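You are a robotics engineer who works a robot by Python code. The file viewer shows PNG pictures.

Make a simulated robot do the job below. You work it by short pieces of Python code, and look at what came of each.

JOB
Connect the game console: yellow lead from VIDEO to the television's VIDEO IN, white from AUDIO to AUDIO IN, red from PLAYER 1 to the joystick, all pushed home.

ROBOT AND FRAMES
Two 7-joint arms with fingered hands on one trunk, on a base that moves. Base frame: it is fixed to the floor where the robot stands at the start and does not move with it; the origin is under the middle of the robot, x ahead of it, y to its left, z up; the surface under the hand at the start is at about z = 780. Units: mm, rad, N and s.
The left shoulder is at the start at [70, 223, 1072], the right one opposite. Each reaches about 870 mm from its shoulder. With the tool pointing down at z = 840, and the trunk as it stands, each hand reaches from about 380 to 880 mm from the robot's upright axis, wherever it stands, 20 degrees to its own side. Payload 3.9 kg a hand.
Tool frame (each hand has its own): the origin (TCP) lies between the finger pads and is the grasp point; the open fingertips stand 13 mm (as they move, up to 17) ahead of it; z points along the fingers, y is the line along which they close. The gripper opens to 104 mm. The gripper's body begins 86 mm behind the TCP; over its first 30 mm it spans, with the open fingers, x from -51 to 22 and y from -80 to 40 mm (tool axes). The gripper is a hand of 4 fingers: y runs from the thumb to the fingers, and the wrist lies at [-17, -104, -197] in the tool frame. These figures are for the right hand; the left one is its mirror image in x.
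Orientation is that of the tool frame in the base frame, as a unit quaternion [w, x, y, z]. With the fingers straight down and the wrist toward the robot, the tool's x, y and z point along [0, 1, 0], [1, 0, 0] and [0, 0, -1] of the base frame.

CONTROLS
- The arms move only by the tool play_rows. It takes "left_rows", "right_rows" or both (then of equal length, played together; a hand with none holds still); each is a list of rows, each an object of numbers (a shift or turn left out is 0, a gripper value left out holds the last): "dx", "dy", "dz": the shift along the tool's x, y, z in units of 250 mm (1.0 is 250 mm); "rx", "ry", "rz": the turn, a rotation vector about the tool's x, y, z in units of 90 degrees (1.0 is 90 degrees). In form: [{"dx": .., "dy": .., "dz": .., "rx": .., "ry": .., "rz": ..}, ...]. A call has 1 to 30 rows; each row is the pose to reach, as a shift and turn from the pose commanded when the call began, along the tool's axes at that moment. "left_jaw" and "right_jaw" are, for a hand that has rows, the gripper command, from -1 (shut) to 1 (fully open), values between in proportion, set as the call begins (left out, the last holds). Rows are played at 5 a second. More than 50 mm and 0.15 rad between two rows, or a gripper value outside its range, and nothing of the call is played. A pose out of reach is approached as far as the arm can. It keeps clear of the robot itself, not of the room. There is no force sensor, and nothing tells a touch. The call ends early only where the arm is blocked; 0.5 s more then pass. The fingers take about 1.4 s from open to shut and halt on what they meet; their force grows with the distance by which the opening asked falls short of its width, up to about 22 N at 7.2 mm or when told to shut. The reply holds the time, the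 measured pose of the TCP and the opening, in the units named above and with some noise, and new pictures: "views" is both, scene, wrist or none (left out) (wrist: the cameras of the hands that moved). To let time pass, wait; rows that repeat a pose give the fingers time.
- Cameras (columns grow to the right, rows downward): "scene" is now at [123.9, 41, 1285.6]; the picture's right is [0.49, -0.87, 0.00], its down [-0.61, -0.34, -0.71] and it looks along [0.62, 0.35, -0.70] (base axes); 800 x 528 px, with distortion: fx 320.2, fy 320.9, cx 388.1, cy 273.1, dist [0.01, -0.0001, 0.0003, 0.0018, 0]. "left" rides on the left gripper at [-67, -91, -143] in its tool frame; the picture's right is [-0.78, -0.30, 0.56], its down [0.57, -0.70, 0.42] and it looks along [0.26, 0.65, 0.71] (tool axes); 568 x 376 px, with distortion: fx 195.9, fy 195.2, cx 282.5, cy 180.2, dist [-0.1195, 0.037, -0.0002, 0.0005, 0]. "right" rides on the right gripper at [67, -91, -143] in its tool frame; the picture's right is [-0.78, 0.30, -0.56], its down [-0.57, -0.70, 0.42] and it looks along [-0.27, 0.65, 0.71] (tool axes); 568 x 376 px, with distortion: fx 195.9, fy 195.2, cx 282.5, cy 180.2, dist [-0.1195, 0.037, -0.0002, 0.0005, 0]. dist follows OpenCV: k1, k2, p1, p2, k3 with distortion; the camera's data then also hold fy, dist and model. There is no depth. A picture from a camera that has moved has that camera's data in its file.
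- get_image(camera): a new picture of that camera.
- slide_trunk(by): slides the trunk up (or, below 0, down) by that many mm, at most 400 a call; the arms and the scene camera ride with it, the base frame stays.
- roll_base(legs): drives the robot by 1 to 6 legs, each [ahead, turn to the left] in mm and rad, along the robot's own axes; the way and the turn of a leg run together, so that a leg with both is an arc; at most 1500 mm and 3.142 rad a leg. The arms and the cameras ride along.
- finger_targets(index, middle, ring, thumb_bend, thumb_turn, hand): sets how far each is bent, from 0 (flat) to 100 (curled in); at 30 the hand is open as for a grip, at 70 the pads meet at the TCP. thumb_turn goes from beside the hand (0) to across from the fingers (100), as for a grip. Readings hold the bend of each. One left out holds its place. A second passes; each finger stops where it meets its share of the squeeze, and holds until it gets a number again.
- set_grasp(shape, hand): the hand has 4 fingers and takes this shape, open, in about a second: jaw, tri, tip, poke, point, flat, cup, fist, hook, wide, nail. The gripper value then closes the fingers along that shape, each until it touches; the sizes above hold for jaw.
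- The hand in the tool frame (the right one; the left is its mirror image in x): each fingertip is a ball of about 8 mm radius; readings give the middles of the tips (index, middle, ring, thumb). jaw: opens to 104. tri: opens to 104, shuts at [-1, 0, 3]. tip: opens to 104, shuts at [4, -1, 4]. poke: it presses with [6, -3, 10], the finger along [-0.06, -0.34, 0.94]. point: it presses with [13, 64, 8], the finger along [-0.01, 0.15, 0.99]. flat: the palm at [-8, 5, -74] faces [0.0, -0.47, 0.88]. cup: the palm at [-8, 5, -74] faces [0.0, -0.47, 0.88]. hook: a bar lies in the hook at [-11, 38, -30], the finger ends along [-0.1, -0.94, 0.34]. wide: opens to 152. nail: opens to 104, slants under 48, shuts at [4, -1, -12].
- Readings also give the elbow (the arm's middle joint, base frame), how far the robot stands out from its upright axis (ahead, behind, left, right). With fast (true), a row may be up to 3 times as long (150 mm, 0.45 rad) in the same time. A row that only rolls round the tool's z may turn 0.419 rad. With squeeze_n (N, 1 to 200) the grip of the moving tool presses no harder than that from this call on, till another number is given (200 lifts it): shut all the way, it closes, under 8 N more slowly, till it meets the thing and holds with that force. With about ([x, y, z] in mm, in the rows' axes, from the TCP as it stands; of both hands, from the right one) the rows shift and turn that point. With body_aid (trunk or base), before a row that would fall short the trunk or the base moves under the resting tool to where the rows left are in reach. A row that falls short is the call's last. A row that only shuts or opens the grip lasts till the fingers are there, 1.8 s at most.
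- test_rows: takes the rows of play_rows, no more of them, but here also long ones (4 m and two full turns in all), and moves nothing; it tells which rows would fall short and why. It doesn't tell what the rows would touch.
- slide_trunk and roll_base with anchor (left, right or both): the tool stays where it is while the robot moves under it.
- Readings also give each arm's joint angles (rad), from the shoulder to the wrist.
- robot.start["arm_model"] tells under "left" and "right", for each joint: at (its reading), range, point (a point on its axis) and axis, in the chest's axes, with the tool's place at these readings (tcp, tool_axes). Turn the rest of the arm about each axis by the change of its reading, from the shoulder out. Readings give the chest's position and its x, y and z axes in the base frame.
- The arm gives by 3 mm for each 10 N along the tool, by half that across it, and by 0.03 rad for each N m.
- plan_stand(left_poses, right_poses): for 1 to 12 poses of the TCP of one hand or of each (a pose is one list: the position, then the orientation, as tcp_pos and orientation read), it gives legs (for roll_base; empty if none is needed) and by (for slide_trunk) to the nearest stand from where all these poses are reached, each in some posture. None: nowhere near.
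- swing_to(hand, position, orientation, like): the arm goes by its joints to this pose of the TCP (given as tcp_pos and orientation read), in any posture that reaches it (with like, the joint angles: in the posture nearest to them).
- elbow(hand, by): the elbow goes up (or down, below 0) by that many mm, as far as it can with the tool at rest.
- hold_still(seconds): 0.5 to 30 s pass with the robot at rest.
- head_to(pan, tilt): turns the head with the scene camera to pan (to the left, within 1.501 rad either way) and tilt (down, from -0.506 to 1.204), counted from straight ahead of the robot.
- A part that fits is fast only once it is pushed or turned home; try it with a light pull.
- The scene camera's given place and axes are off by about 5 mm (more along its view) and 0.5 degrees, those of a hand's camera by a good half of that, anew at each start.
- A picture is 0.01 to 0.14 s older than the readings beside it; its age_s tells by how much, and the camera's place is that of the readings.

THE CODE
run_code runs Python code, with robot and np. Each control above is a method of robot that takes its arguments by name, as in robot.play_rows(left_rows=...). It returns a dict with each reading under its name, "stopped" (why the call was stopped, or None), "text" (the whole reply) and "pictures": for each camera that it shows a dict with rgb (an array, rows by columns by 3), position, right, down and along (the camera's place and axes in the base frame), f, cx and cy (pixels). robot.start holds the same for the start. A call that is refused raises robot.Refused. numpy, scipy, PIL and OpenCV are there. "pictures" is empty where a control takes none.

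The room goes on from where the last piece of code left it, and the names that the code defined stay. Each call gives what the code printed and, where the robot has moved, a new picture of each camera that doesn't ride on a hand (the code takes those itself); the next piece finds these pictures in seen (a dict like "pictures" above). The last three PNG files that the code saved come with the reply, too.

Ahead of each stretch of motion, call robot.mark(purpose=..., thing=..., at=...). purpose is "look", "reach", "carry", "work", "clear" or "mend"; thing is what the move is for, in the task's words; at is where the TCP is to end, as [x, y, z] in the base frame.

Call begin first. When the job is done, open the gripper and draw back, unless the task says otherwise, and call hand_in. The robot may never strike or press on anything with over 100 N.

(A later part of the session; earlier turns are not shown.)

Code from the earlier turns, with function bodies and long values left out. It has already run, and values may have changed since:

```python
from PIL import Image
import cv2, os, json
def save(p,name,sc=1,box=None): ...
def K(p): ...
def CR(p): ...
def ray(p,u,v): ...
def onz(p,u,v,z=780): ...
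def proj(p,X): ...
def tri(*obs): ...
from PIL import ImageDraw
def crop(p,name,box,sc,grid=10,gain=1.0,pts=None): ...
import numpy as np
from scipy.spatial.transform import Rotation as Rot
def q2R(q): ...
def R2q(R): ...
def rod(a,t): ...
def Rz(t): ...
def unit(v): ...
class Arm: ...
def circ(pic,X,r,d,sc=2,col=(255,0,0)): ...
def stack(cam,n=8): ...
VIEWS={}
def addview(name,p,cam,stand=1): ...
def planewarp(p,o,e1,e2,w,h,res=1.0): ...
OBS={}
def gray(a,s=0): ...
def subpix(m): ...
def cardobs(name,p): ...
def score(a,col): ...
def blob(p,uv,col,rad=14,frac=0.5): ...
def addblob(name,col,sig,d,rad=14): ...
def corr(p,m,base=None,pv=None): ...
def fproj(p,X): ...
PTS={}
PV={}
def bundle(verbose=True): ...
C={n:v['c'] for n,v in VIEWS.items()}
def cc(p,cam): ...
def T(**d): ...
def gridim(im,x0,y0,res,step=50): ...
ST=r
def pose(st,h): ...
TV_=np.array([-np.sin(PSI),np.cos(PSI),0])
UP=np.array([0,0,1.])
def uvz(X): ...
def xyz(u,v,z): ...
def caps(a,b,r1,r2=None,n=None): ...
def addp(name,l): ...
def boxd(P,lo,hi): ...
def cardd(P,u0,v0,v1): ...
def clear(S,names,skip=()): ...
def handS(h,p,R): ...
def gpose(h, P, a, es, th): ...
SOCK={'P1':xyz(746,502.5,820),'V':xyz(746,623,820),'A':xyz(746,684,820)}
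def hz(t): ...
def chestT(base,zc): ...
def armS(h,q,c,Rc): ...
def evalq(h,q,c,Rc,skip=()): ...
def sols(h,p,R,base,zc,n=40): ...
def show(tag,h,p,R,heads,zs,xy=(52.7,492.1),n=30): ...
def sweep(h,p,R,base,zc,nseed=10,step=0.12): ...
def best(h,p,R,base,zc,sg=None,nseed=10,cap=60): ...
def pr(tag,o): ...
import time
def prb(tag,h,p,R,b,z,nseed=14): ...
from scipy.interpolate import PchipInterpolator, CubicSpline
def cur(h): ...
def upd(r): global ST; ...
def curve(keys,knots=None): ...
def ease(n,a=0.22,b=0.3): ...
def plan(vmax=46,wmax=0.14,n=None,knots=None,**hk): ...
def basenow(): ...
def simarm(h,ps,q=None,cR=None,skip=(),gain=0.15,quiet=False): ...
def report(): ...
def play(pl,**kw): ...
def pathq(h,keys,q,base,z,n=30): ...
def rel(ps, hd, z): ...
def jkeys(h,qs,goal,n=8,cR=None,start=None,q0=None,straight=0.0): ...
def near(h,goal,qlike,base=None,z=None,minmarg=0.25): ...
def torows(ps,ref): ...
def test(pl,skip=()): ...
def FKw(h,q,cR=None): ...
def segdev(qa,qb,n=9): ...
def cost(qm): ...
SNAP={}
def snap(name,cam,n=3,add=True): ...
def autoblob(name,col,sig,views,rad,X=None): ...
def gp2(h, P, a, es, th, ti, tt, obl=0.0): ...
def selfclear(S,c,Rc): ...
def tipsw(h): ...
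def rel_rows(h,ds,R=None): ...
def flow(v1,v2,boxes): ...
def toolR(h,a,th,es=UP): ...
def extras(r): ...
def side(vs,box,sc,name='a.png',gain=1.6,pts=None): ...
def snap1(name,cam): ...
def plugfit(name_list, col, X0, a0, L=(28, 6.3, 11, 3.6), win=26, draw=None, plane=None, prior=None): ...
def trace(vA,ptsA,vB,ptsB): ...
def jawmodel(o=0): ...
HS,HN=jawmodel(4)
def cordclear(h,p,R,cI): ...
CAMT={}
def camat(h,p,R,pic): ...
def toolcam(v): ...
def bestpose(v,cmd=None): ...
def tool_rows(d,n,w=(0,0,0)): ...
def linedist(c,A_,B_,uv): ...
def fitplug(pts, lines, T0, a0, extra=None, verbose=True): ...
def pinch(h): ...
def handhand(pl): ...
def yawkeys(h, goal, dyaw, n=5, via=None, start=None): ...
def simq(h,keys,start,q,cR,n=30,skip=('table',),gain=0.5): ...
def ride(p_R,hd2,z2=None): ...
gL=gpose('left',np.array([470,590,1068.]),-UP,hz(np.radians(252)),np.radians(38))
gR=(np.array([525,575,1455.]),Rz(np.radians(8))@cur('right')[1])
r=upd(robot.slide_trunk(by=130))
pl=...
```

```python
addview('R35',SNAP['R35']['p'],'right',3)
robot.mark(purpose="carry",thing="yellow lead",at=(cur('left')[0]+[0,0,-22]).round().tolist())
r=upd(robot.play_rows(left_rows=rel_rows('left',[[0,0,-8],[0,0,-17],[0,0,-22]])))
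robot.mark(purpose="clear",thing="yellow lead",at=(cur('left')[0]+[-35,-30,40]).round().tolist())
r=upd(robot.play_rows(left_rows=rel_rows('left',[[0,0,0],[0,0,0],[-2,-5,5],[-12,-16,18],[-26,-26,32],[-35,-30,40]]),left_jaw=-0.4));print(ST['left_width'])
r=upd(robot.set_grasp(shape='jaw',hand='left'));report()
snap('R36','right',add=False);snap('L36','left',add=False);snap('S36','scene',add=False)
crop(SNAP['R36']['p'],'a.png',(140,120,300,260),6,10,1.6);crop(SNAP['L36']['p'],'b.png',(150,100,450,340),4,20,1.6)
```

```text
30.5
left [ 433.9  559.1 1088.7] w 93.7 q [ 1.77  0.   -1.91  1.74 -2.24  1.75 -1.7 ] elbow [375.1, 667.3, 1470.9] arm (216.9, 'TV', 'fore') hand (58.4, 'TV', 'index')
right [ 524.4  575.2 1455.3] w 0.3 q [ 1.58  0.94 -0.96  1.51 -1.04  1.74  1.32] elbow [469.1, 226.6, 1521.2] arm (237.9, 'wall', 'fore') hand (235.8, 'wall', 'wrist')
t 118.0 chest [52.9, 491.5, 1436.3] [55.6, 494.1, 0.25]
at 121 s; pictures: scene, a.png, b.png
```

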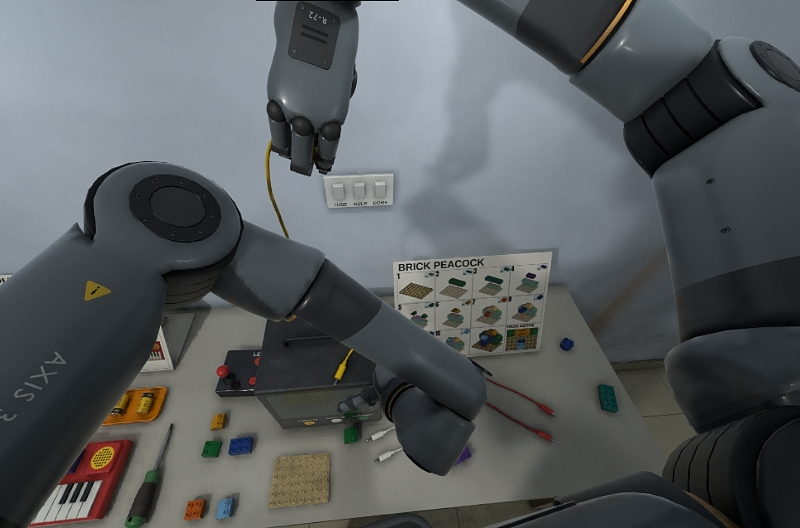

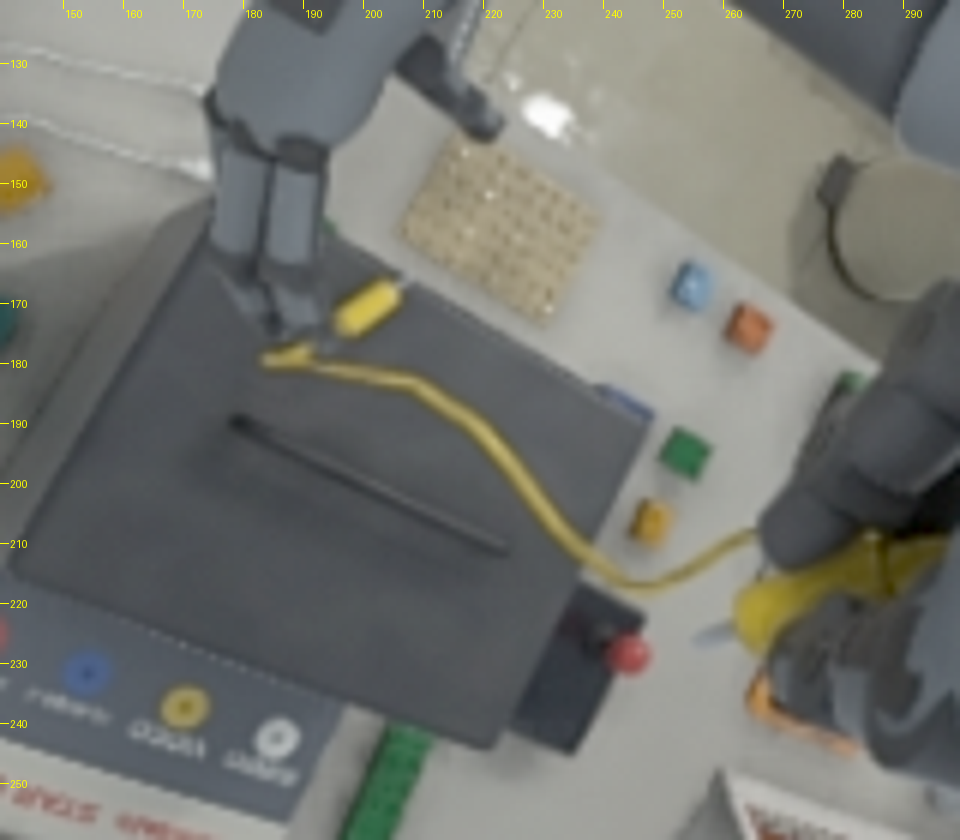

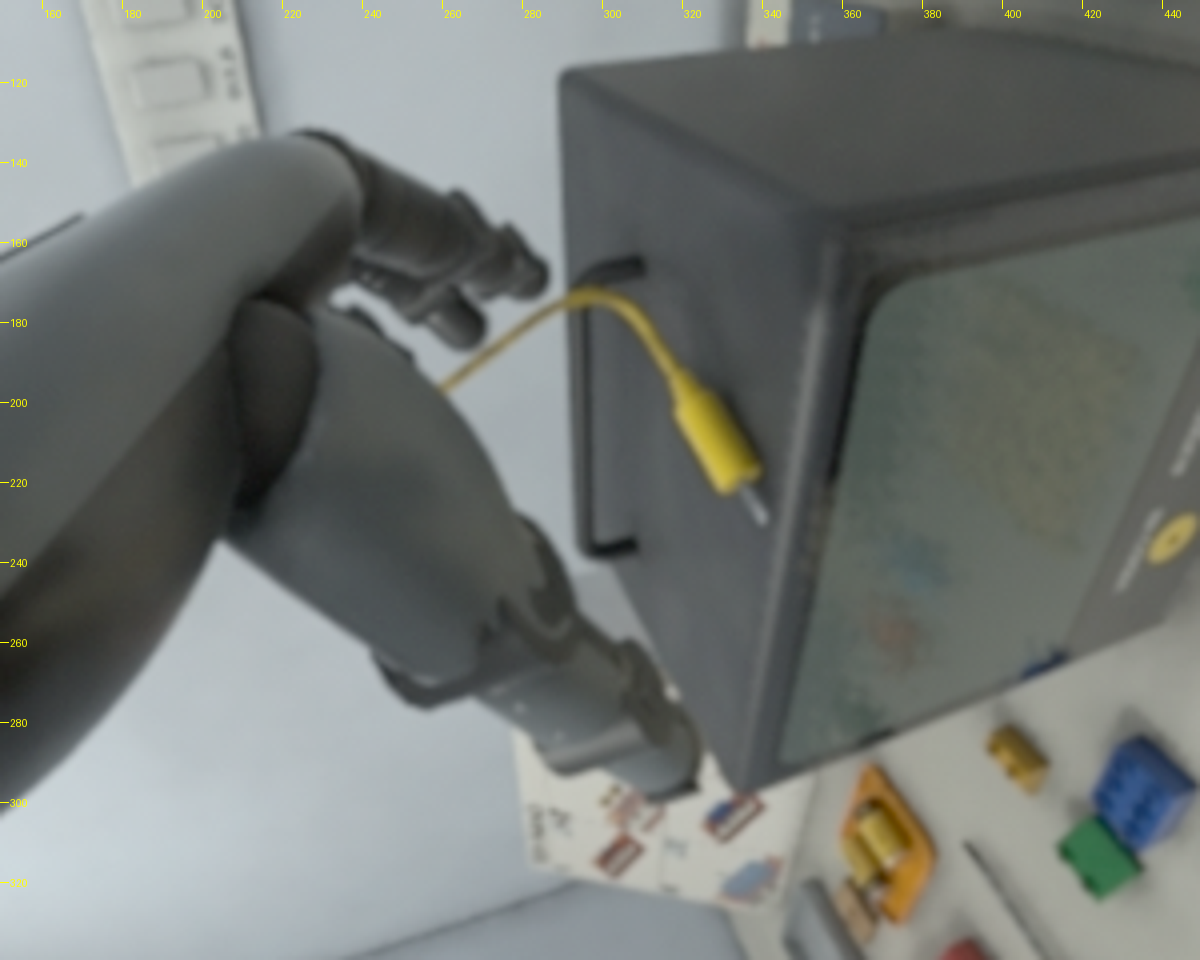

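```python
cl=trace('L36',[(340,229),(334,219),(322,202),(316,190),(308,178),(296,173.5),(280,182),(262,195)],'R36',[(207,166.5),(204.5,168.5),(197,173),(190,177.5),(184,179),(192,180),(207,183.5),(220,192),(232,207)])
print(cl);print(np.linalg.norm(np.diff(cl[:,:3],axis=0),axis=1).sum(),cl[-1,2]-1015)
```

```text
[[ 477.75  654.65  992.12    0.05]
 [ 449.06  595.01 1026.38    0.07]
 [ 489.69  603.   1020.95    0.04]
 [ 486.89  577.84 1032.91    0.07]
 [ 501.31  567.65 1037.98    0.03]
 [ 507.46  561.55 1051.94    0.08]
 [ 504.3   567.39 1074.11    0.01]
 [ 485.9   567.3  1100.78    0.05]]
234.61630700358728 85.77864227422651
at 121 s; pictures: none, as the robot has not moved
```

```python
pl=plan(right=[(cur('right')[0]+[0,0,60],cur('right')[1])],vmax=12)
if test(pl):
    robot.mark(purpose="carry",thing="yellow lead",at=pl['right'][-1][0].round().tolist())
    play(pl)
    snap('R37','right',add=False);snap('L37','left',add=False);snap('S37','scene',add=False)
    crop(SNAP['R37']['p'],'a.png',(150,130,270,230),8,10,1.6);crop(SNAP['L37']['p'],'b.png',(240,140,380,260),7,10,1.6);crop(SNAP['S37']['p'],'c.png',(290,310,390,400),9,10,1.6)
```

```text
right 7 rows hand (235.8, 'wall', 'wrist', 0) arm (237.2, 'wall', 'fore', 0) marg (0.23, 6, 5) self 157.0 q [ 1.8   0.96 -1.11  1.38 -0.89  1.77  1.28] elbow [ 453.  237. 1571.]
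['every row is in reach']
right err [ 2.2 -0.9  0.7] mrad [-0. -0.  0.]
["right joints allow a turn about the tool's z of: [1.571, -4.363]"]
at 127 s; pictures: scene, a.png, b.png, c.png
```

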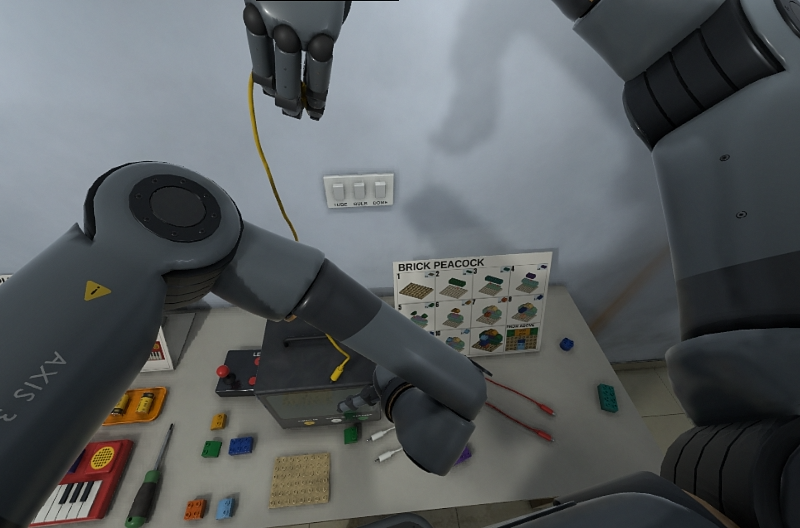

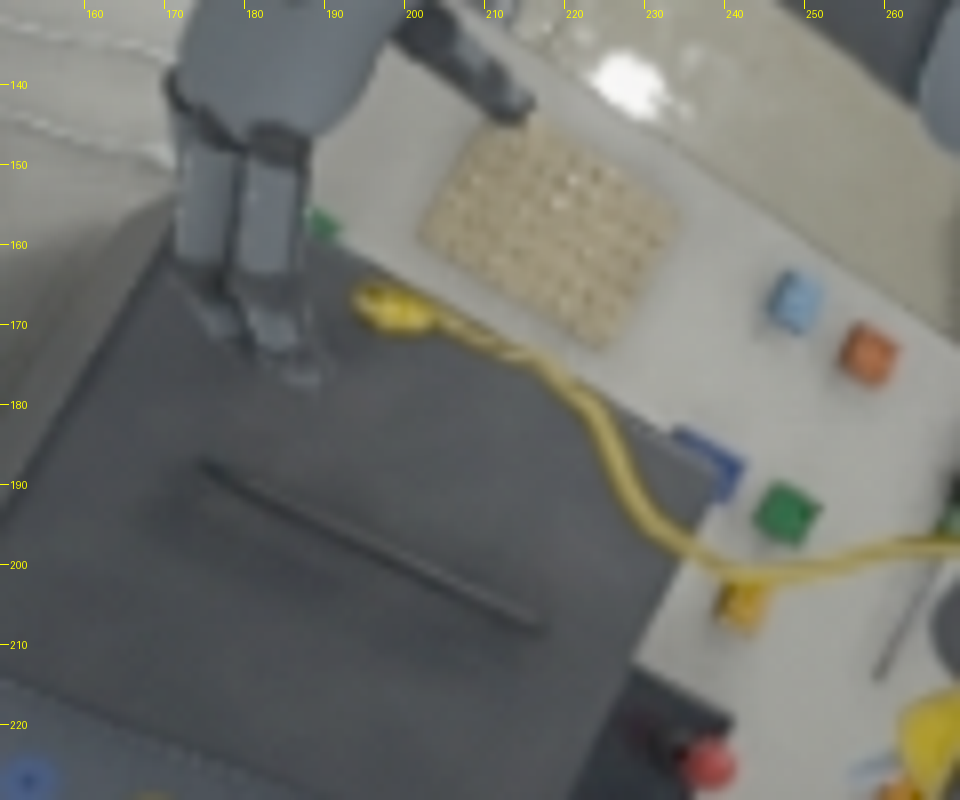

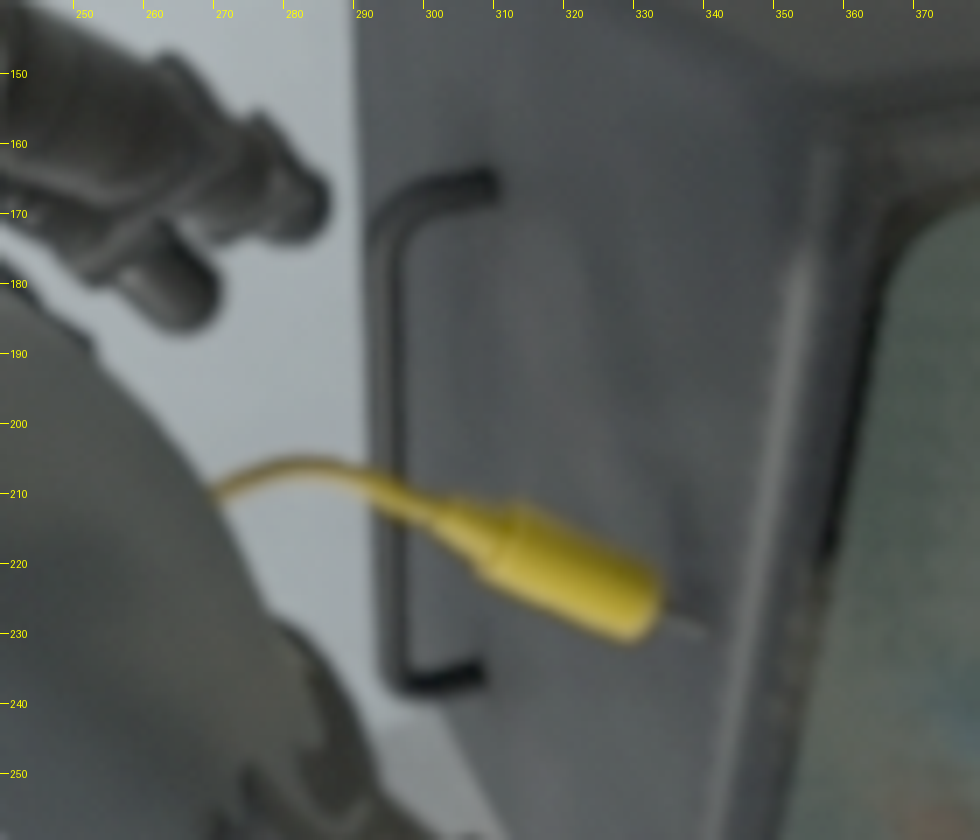

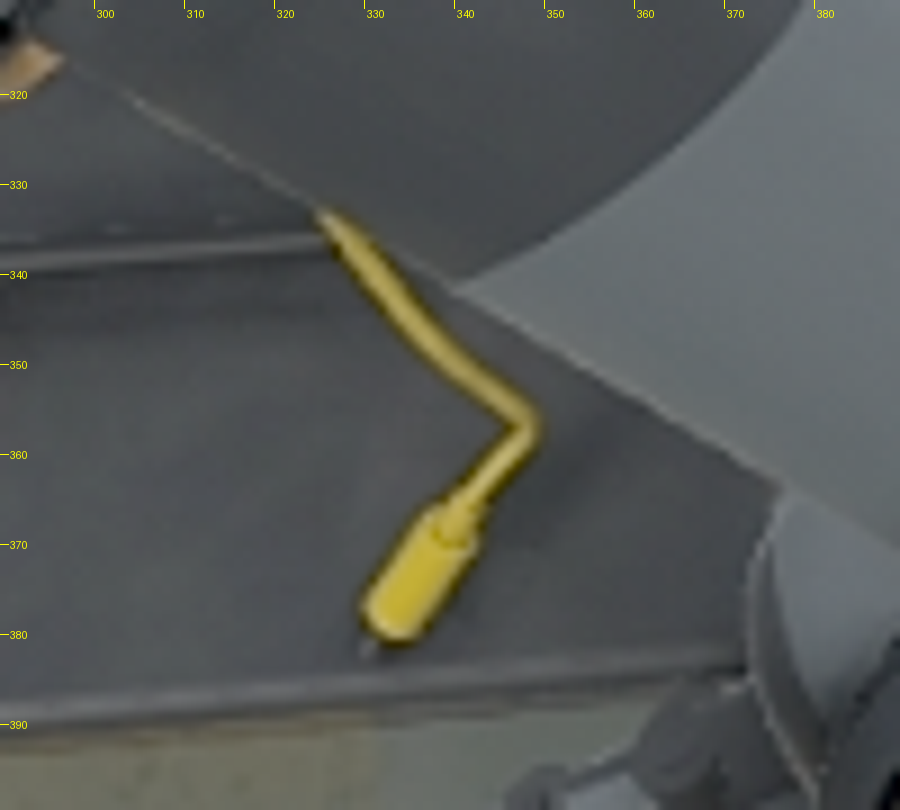

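```python
def bc(v,cmd=None):
    p,R=bestpose(v);return camat(SNAP[v]['cam'],p,R,SNAP[v]['p'])
cL=bc('L37');cR_=bc('R37');cS=C['S37']
T_,a_=fitplug([(cL,0,(340.3,230),0.5),(cL,12,(331,226.3),0.5),(cL,41,(310.5,217),0.5),(cL,52,(302.5,213.6),0.7),(cS,0,(330.3,382),0.8),(cS,12,(333,377.3),0.6),(cS,41,(339.3,368.3),0.6),(cR_,26.5,(198,168),0.8)],[],[450,600,1016],[-.3,.3,-.9])
cordA=trace('L37',[(302.5,213.6),(294,209),(284,206),(276,207),(271,209.5)],'S37',[(340.5,366),(344,361),(348,356.5),(343,353),(336,346),(326,334)]);print(cordA)
GA=T_-29.5*a_
cI=np.vstack([PchipInterpolator(range(5),cordA[:,:3],axis=0)(np.linspace(0,4,40)),np.linspace(cordA[-1,:3],[490,640,1300],60)])
for thd in(36,):
  for yaw in(200,225,250,275):
    p,R=gpose('left',GA,a_,hz(np.radians(yaw)),np.radians(thd));S=handS('left',p,R)
    print(thd,yaw,'cord',cordclear('left',p,R,cI),clear(S,HN),R[:,2],round(Rot.from_matrix(R@cur('left')[1].T).magnitude(),2),simq('left',[(p,R)],cur('left'),None,None,8)[1])
```

```text
tip [ 443.96  609.01 1020.37] a [-0.31  0.49 -0.81] res [-1.3 -0.8  0.8 -0.5 -0.2 -0.3 -0.7 -0.7 -0.3  0.7 -0.5  2.2 -0.3  1.1  3.   1.7] sd [0.73 0.73 0.54 1.08 1.5 ]
[[ 459.74  584.7  1061.66    0.13]
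 [ 464.28  579.09 1070.16    0.11]
 [ 465.57  572.51 1081.22    0.03]
 [ 466.61  572.31 1089.94    0.04]
 [ 463.39  571.3  1096.27    0.02]]
36 200 cord 39.3 (7.6, 'TV', 'index') [ 0.54  0.66 -0.53] 1.08 fails 0 left 8 rows hand (7.6, 'TV', 'index', 7) arm (190.1, 'TV', 'fore', 7) marg (0.3, 6, 0) self 43.3 q [ 1.96  0.12 -2.14  1.9  -2.3   1.01 -2.47] elbow [ 368.  689. 1528.]
36 225 cord 42.6 (3.3, 'TV', 'index') [ 0.4   0.84 -0.36] 0.83 fails 0 left 8 rows hand (3.3, 'TV', 'index', 7) arm (168.4, 'TV', 'fore', 7) marg (0.3, 6, 0) self 43.3 q [ 1.83 -0.03 -2.09  1.7  -2.19  1.37 -2.41] elbow [ 371.  661. 1478.]
36 250 cord 45.1 (1.2, 'TV', 'index') [ 0.16  0.97 -0.2 ] 0.66 fails 0 left 8 rows hand (1.2, 'TV', 'index', 7) arm (141.3, 'TV', 'fore', 7) marg (0.22, 2, 7) self 43.3 q [ 1.67 -0.18 -2.09  1.38 -2.12  1.68 -2.36] elbow [ 362.  635. 1421.]
36 275 cord 45.7 (3.7, 'TV', 'index') [-0.18  0.98 -0.06] 0.73 fails 0 left 8 rows hand (3.7, 'TV', 'index', 7) arm (115.1, 'TV', 'fore', 7) marg (0.04, 2, 7) self 43.3 q [ 1.46 -0.36 -2.14  0.88 -2.11  1.96 -2.35] elbow [ 334.  604. 1358.]
at 127 s; pictures: none, as the robot has not moved
```

```python
def addsnap(v,stand):
    s=SNAP[v];p=dict(s['p'])
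    if s['cam']!='scene':
        pp,R=bestpose(v);p['position']=pp+R@CAMT[s['cam']][0];p['right'],p['down'],p['along']=(R@CAMT[s['cam']][1]).T
    addview(v,p,s['cam'],stand);return cardobs(v,cc(p,s['cam']))
for v in('S34','S37','R35','R37','L35','L37'): print(v,addsnap(v,3),end='; ')
for v in('S24','R24','R33','L33','S33'): print(v,addsnap(v,4),end='; ')
PTS['V']=SOCK['V'].copy();PTS['A']=SOCK['A'].copy();PTS['J']=SOCK['J'].copy();PTS['AIN']=PTS['VIN']-60*TV_
PTS['ybr']=onz(C['S37'],218,422,790);PTS['bbr']=onz(C['S37'],241,445,790);PTS['gbr']=onz(C['S37'],211,449,790);PTS['obr']=onz(C['S37'],196,510,790)
COL=dict(P1=('red',15,.25),P2=('blue',15,.3),V=('yellow',15,.25),A=('white',15,.25),J=('red',15,.25),VIN=('yellow',15,.25),AIN=('white',15,.25),knob=('red',15,.35),ybr=('yellow',22,.8),bbr=('blue',30,.8),gbr=('green',24,.8),obr=('red',22,.8),orange=('yellow',24,.7),teal1=('teal',36,.7),purple=('purple',38,.7))
def propose(views,names=None):
    out=[]
    for v in views:
        c=cc(VIEWS[v]['p'],VIEWS[v]['cam'])
        for n in (names or COL):
            if v in OBS.get(n,{}): continue
            col,rad,sg=COL[n];X=PTS[n];z=(X-c['position'])@c['along']
            if z<60: continue
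            uv=fproj(c,X);H,Wd=c['rgb'].shape[:2];rp=np.abs(fproj(c,X+rad*np.array([c['right'],c['down']]))-uv).max()
            if not(rp<uv[0]<Wd-rp and rp<uv[1]<H-rp): continue
            b=blob(c,uv,col,int(rp*1.35+3))
            if b is None or b[3]<(22 if col!='white' else 35) or np.hypot(b[0]-uv[0],b[1]-uv[1])>3.5: continue
            out.append((v,n,b[0],b[1],sg,rp))
    return out
def sheet(pr_,name='a.png'):
    tiles=[]
    for i,(v,n,u,w,sg,rp) in enumerate(pr_):
        r=rp*1.6+3;M=np.array([[r/60,0,u-r],[0,r/60,w-r]]);t=cv2.warpAffine(VIEWS[v]['p']['rgb'],M,(120,120),flags=cv2.INTER_CUBIC|cv2.WARP_INVERSE_MAP);t=Image.fromarray((255*(t/255.)**.7).astype(np.uint8));d=ImageDraw.Draw(t)
        d.line([55,60,65,60],fill=(255,0,255));d.line([60,55,60,65],fill=(255,0,255));d.text((1,1),'%d %s %s'%(i,v,n),fill=(255,255,0));tiles.append(np.array(t))
    while len(tiles)%12: tiles.append(np.zeros((120,120,3),np.uint8))
    Image.fromarray(np.vstack([np.hstack(tiles[i:i+12]) for i in range(0,len(tiles),12)])).save(name)
PR=propose(list(VIEWS));sheet(PR);print(len(PR))
```

```text
S34 13; S37 11; R35 5; R37 6; L35 0; L37 4; S24 14; R24 6; R33 12; L33 13; S33 14; 124
at 127 s; pictures: a.png
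```

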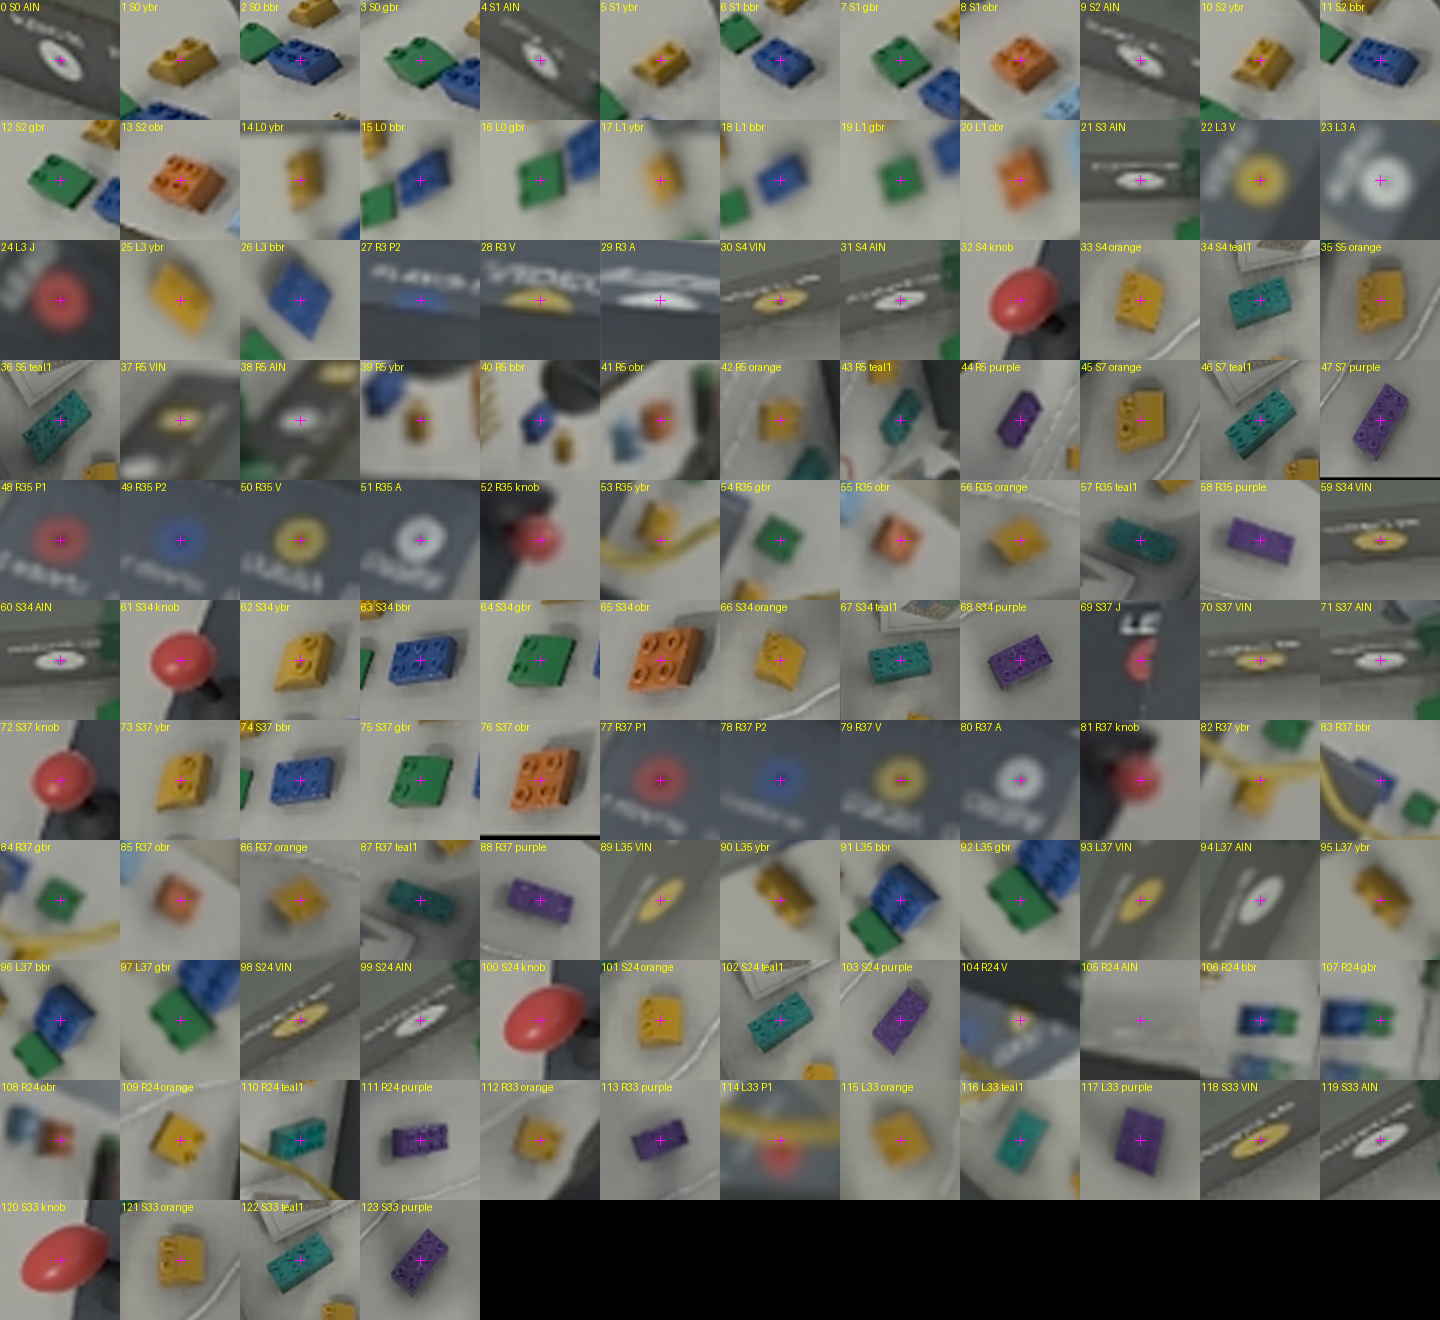

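```python
def accept(pr_,bad=()):
    for i,(v,n,u,w,sg,rp) in enumerate(pr_):
        if i not in bad: OBS.setdefault(n,{})[v]=(u,w,sg)
accept(PR,{27,28,29,53,69,82,83,104,105,106,107,110,114})
t0=time.time();bundle();print(time.time()-t0)
C.update({n:v['c'] for n,v in VIEWS.items()})
for v in('S37','L37','R37'): print(v,PV[v])
cL,cS,cR_=C['L37'],C['S37'],C['R37']
T_,a_=fitplug([(cL,0,(340.3,230),0.5),(cL,12,(331,226.3),0.5),(cL,41,(310.5,217),0.5),(cL,52,(302.5,213.6),0.7),(cS,0,(330.3,382),0.8),(cS,12,(333,377.3),0.6),(cS,41,(339.3,368.3),0.6),(cR_,26.5,(198,168),0.8)],[],[450,600,1016],[-.3,.3,-.9])
vs=['L7','L8','L11','L37'];side(vs,(265,150,320,260),8,pts=[proj(toolcam(v),np.array(SNAP[v]['st']['left_fingertips'])[[0,1,3]]) for v in vs])
```

```text
rms 0.5123831433316346
scene [-3.69  7.09 -1.59  3.32 -2.34  6.99] [0.93 0.98 1.05 0.82 0.8  0.84]
left [-3.59 -3.51 -1.35 -1.56 -0.3   1.54] [1.16 0.99 0.98 0.58 0.55 0.71]
right [-3.11  3.89 -3.86  0.83  1.5  -0.23] [1.14 0.88 1.02 0.69 0.72 0.66]
base {0: array([0.36, 0.17, 0.55]), 2: array([ 0.09, -0.89, -0.15]), 3: array([-1.18,  1.51, -2.02]), 4: array([-1.88,  1.68, -2.87])}
P1 [704.75 558.33 821.36] [0.71 0.67 0.95] res 1.31
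P2 [700.49 618.62 820.22] [0.82 0.85 1.61] res 0.1
knob [538.75 910.67 868.92] [1.04 1.2  1.71] res 0.35
VIN [429.51 685.04 816.5 ] [0.71 0.74 0.88] res 0.21
bluer [651.86 -34.91 792.99] [1.14 0.98 1.43] res 0.6
teal1 [559.36 447.37 793.46] [0.95 0.75 1.64] res 1.82
purple [362.28 335.01 792.89] [0.71 0.77 1.38] res 0.84
teal2 [494.13 -82.93 793.79] [1.38 1.17 2.23] res 0.58
orange [480.03 433.12 790.45] [0.75 0.74 1.36] res 0.48
AIN [434.53 620.14 816.72] [0.68 0.7  0.92] res 0.24
ybr [442.92 921.08 787.79] [1.15 1.87 1.94] res 1.05
bbr [386.25 846.89 792.1 ] [0.97 1.59 1.75] res 0.64
gbr [381.58 914.47 789.33] [1.08 1.98 2.01] res 0.48
obr [265.46 908.7  792.85] [1.16 2.26 3.  ] res 0.69
V [696.16 678.51 818.7 ] [1.06 0.88 3.23] res 0.06
A [692.23 738.7  821.17] [1.15 1.08 3.42] res 0.39
30.91063618659973
S37 [ 0.13  0.14 -0.46 -0.04 -0.01  0.07]
L37 [-0.59 -0.18  0.51  0.17 -0.04  0.05]
R37 [ 0.43 -0.82 -0.26  0.26 -0.02  0.1 ]
tip [ 443.69  609.22 1020.2 ] a [-0.31  0.49 -0.81] res [-1.3 -0.8  0.9 -0.6 -0.2 -0.4 -0.7 -0.7 -0.4  0.6 -0.8  2.2 -0.6  1.1  2.9  0.7] sd [0.73 0.73 0.54 1.07 1.49]
at 127 s; pictures: a.png
```

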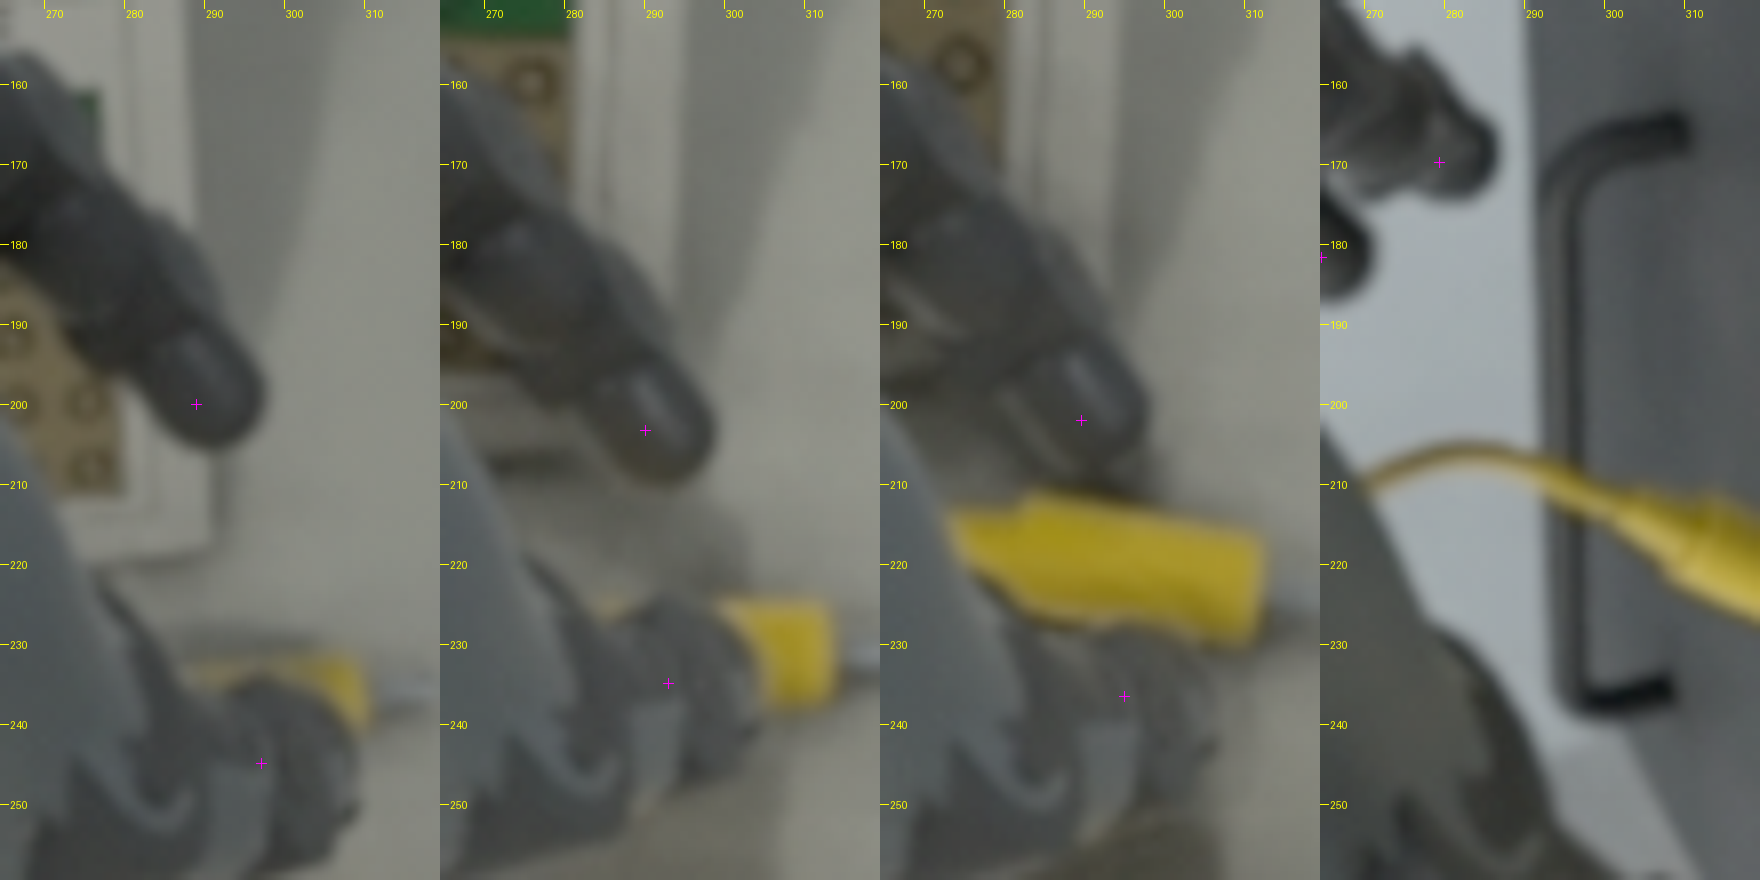

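```python
for v,cam,uv,rad in(('L37','left',(318,220),24),('S37','scene',(336,373),12),('R37','right',(198,168),9)):
    p=stack(cam,3);print(v,np.round(blob(SNAP[v]['p'],np.array(uv,float),'yellow',rad),2),np.round(blob(p,np.array(uv,float),'yellow',rad),2));SNAP[v+'b']=dict(p=p,cam=cam,st=dict(ST))
pts=[T_-s*a_ for s in(0,12,41,52)]
crop(SNAP['L37b']['p'],'a.png',(285,200,350,245),12,5,1.6,pts=proj(cL,pts));crop(SNAP['S37b']['p'],'b.png',(320,350,360,390),16,5,1.6,pts=proj(cS,pts));crop(SNAP['R37b']['p'],'c.png',(185,158,215,180),20,5,1.6,pts=proj(cR_,pts))
```

```text
L37 [316.35 220.09 302.81 111.97] [316.34 220.1  300.19 117.19]
S37 [337.33 371.5  106.69 134.73] [337.33 371.46 106.44 135.3 ]
R37 [199.84 168.35  37.69 100.88] [199.94 168.49  42.38 101.35]
at 132 s; pictures: a.png, b.png, c.png
```

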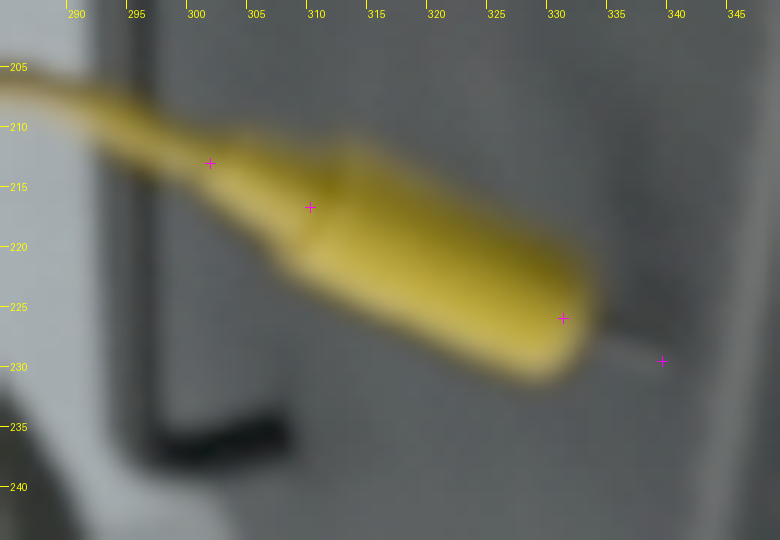

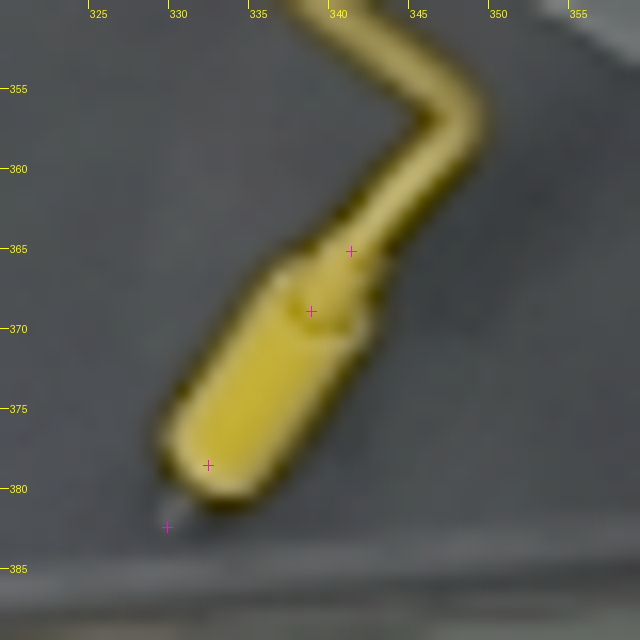

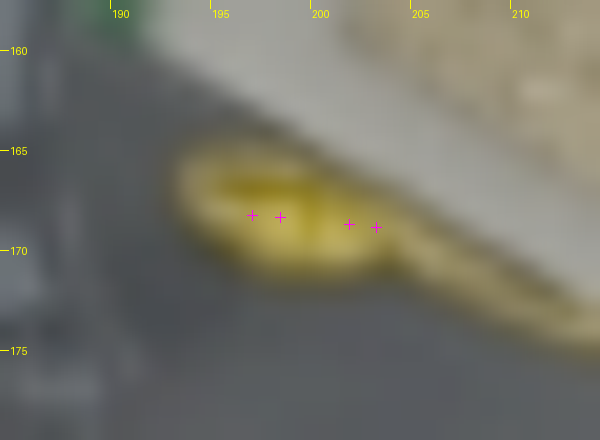

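```python
obsA=[(cL,0,(340.3,230),0.5),(cL,12,(331,226.3),0.5),(cL,40,(310.5,217),0.5),(cL,51,(302.3,213.3),0.7),(cS,0,(330.3,382),0.8),(cS,12,(333,377.3),0.6),(cS,40,(339.3,368.3),0.6)]
T_,a_=fitplug(obsA,[],T_,a_);GA=T_-29*a_
gA=gpose('left',GA,a_,hz(np.radians(195)),np.radians(36));pre=(gA[0]-35*gA[1][:,2],gA[1]);print(gA[0],pre[0],clear(handS('left',*gA),HN))
p0,R0=bestpose('L37')
pl=plan(left=[(pre[0]-20*gA[1][:,2]+[0,0,12],curve([cur('left'),gA])(0.75)[1]),pre],vmax=25,wmax=0.13)
HSo=HS;HS=jawmodel(25)[0];print(min(np.min(np.linalg.norm(handS('left',p,R)[:,None,:3]-np.vstack([cI,np.linspace(T_,T_-50*a_,10)])[None],axis=2)-HS[:,3:4]) for p,R in pl['left']));HS=HSo
if test(pl):
    robot.mark(purpose="reach",thing="TV plug of the yellow lead",at=gA[0].round().tolist())
    play(pl,left_jaw=-0.3);report();print(ST['left_fingertips'])
    snap('L38','left',add=False);snap('S38','scene',add=False);c38=bc('L38')
    crop(SNAP['L38']['p'],'a.png',(250,170,350,260),9,5,1.6,pts=proj(c38,[T_-s*a_ for s in(0,12,40,51)]))
```

```text
tip [ 443.18  608.76 1020.6 ] a [-0.35  0.47 -0.81] res [-1.3 -0.5  0.4 -0.6  0.  -0.3 -0.3 -0.3 -0.2  0.8 -0.7  2.1 -1.3  0.7] sd [0.77 0.77 0.56 1.12 1.59]
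[ 452.1   594.42 1046.1 ] [ 433.87  572.8  1066.73] (7.8, 'TV', 'index')
3.204845108540777
left 12 rows hand (29.2, 'TV', 'index', 11) arm (218.2, 'TV', 'fore', 0) marg (0.3, 6, 0) self 37.7 q [ 2.    0.18 -2.06  1.97 -2.24  0.97 -2.54] elbow [ 365.  700. 1546.]
['every row is in reach']
left err [-1.27 -0.3   1.07] mrad [ 0.42 -1.84  3.08]
["left joints allow a turn about the tool's z of: [0.175, -1.396]"]
left [ 432.6  572.5 1067.8] w 35.9 q [ 1.94  0.22 -2.04  1.97 -2.26  1.02 -2.59] elbow [368.6, 713.6, 1536.5] arm (221.9, 'TV', 'fore') hand (30.5, 'TV', 'index')
right [ 526.8  574.3 1515.7] w 0.3 q [ 1.7   0.9  -0.94  1.37 -0.99  1.84  1.32] elbow [464.3, 243.3, 1549.3] arm (236.7, 'wall', 'fore') hand (233.5, 'wall', 'wrist')
t 136.8 chest [52.8, 491.7, 1438.3] [55.6, 494.1, 0.25]
[[-9.0, 25.5, 3.7], [10.9, 25.4, 4.8], [32.6, 26.3, 0.7], [-0.3, -28.5, 2.7]]
at 137 s; pictures: scene, a.png
```

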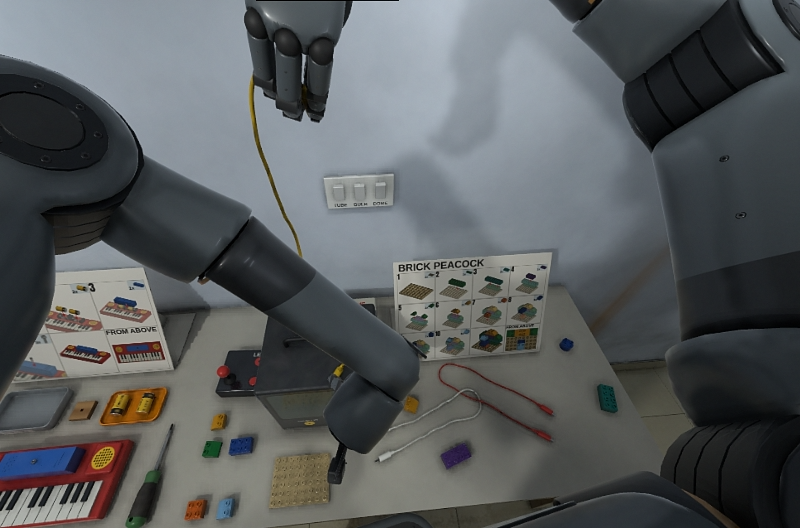

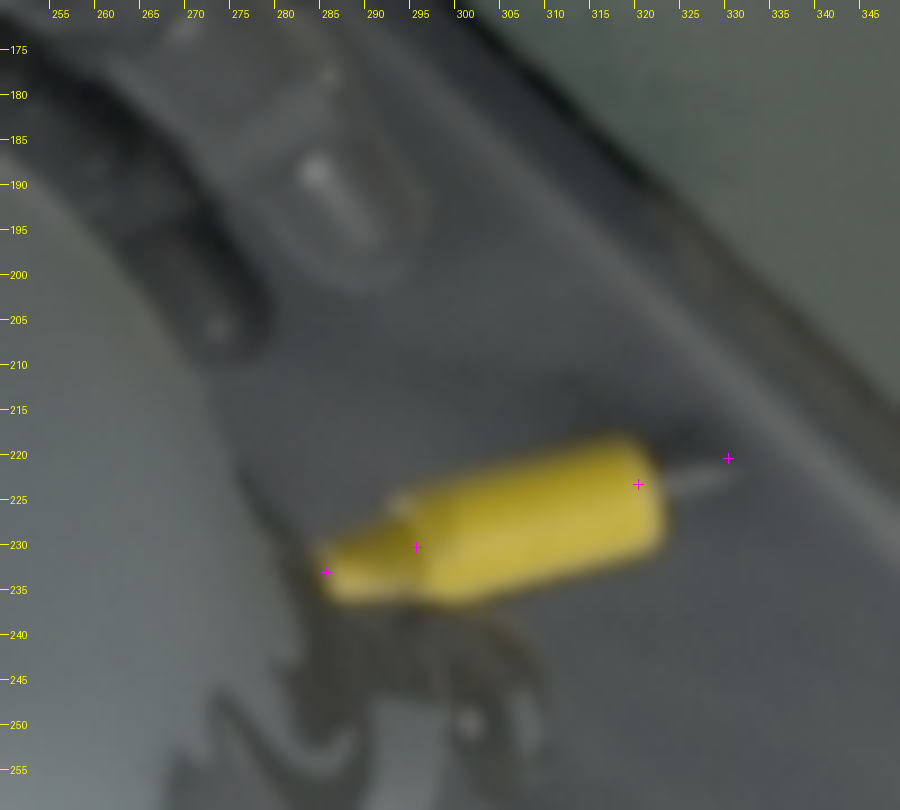

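```python
p38,R38=bestpose('L38');p38=(2*p38+pre[0])/3;c38=camat('left',p38,R38,SNAP['L38']['p'])
T_,a_=fitplug(obsA+[(c38,0,(331.3,221.7),0.4),(c38,12,(321,224.3),0.3),(c38,40,(295.8,230.6),0.3),(c38,51,(286,233),0.5)],[],T_,a_);GA=T_-29*a_
print(R38.T@(GA-p38),R38.T@a_)
gA=gpose('left',GA,a_,hz(np.radians(195)),np.radians(36));cv=curve([(p38,R38),gA])
r=upd(robot.play_rows(left_rows=torows([cv(s) for s in ease(4)],(p38,R38)),left_jaw=-0.45));print(ST['left_tcp_pos'],gA[0],ST['left_width'])
snap('L39','left',add=False)
r=upd(robot.play_rows(left_rows=[{}],left_jaw=-1,squeeze_n=7));print(r['stopped'],ST['left_tcp_pos'],ST['left_width'],ST['left_bend'],ST['left_fingertips'])
snap('L40','left',add=False);snap('R40','right',add=False)
side(['L39','L40'],(250,170,340,260),8,pts=[proj(toolcam(v),np.array(SNAP[v]['st']['left_fingertips'])) for v in('L39','L40')])
```

```text
tip [ 443.64  609.84 1020.58] a [-0.34  0.49 -0.8 ] res [-1.9  0.1  0.1 -0.1  0.5 -0.5  0.2 -0.6 -0.9  0.5 -1.3  1.8 -1.4  0.6 -0.9 -0.5 -0.6 -0.4  0.9 -0.  -0.1  0.3] sd [0.53 0.29 0.35 0.96 0.74]
[-0.34  1.71 38.43] [-0.8  -0.02  0.6 ]
[450.3, 591.8, 1045.7] [ 452.42  594.88 1045.78] 28.2
None [450.9, 594.1, 1044.5] 4.6 [70.0, 68.0, 71.0, 66.0, 100.0] [[-6.8, 7.8, 4.1], [10.5, 11.2, 4.6], [29.2, 3.8, 0.9], [0.7, -13.1, 2.7]]
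at 140 s; pictures: scene, a.png
```

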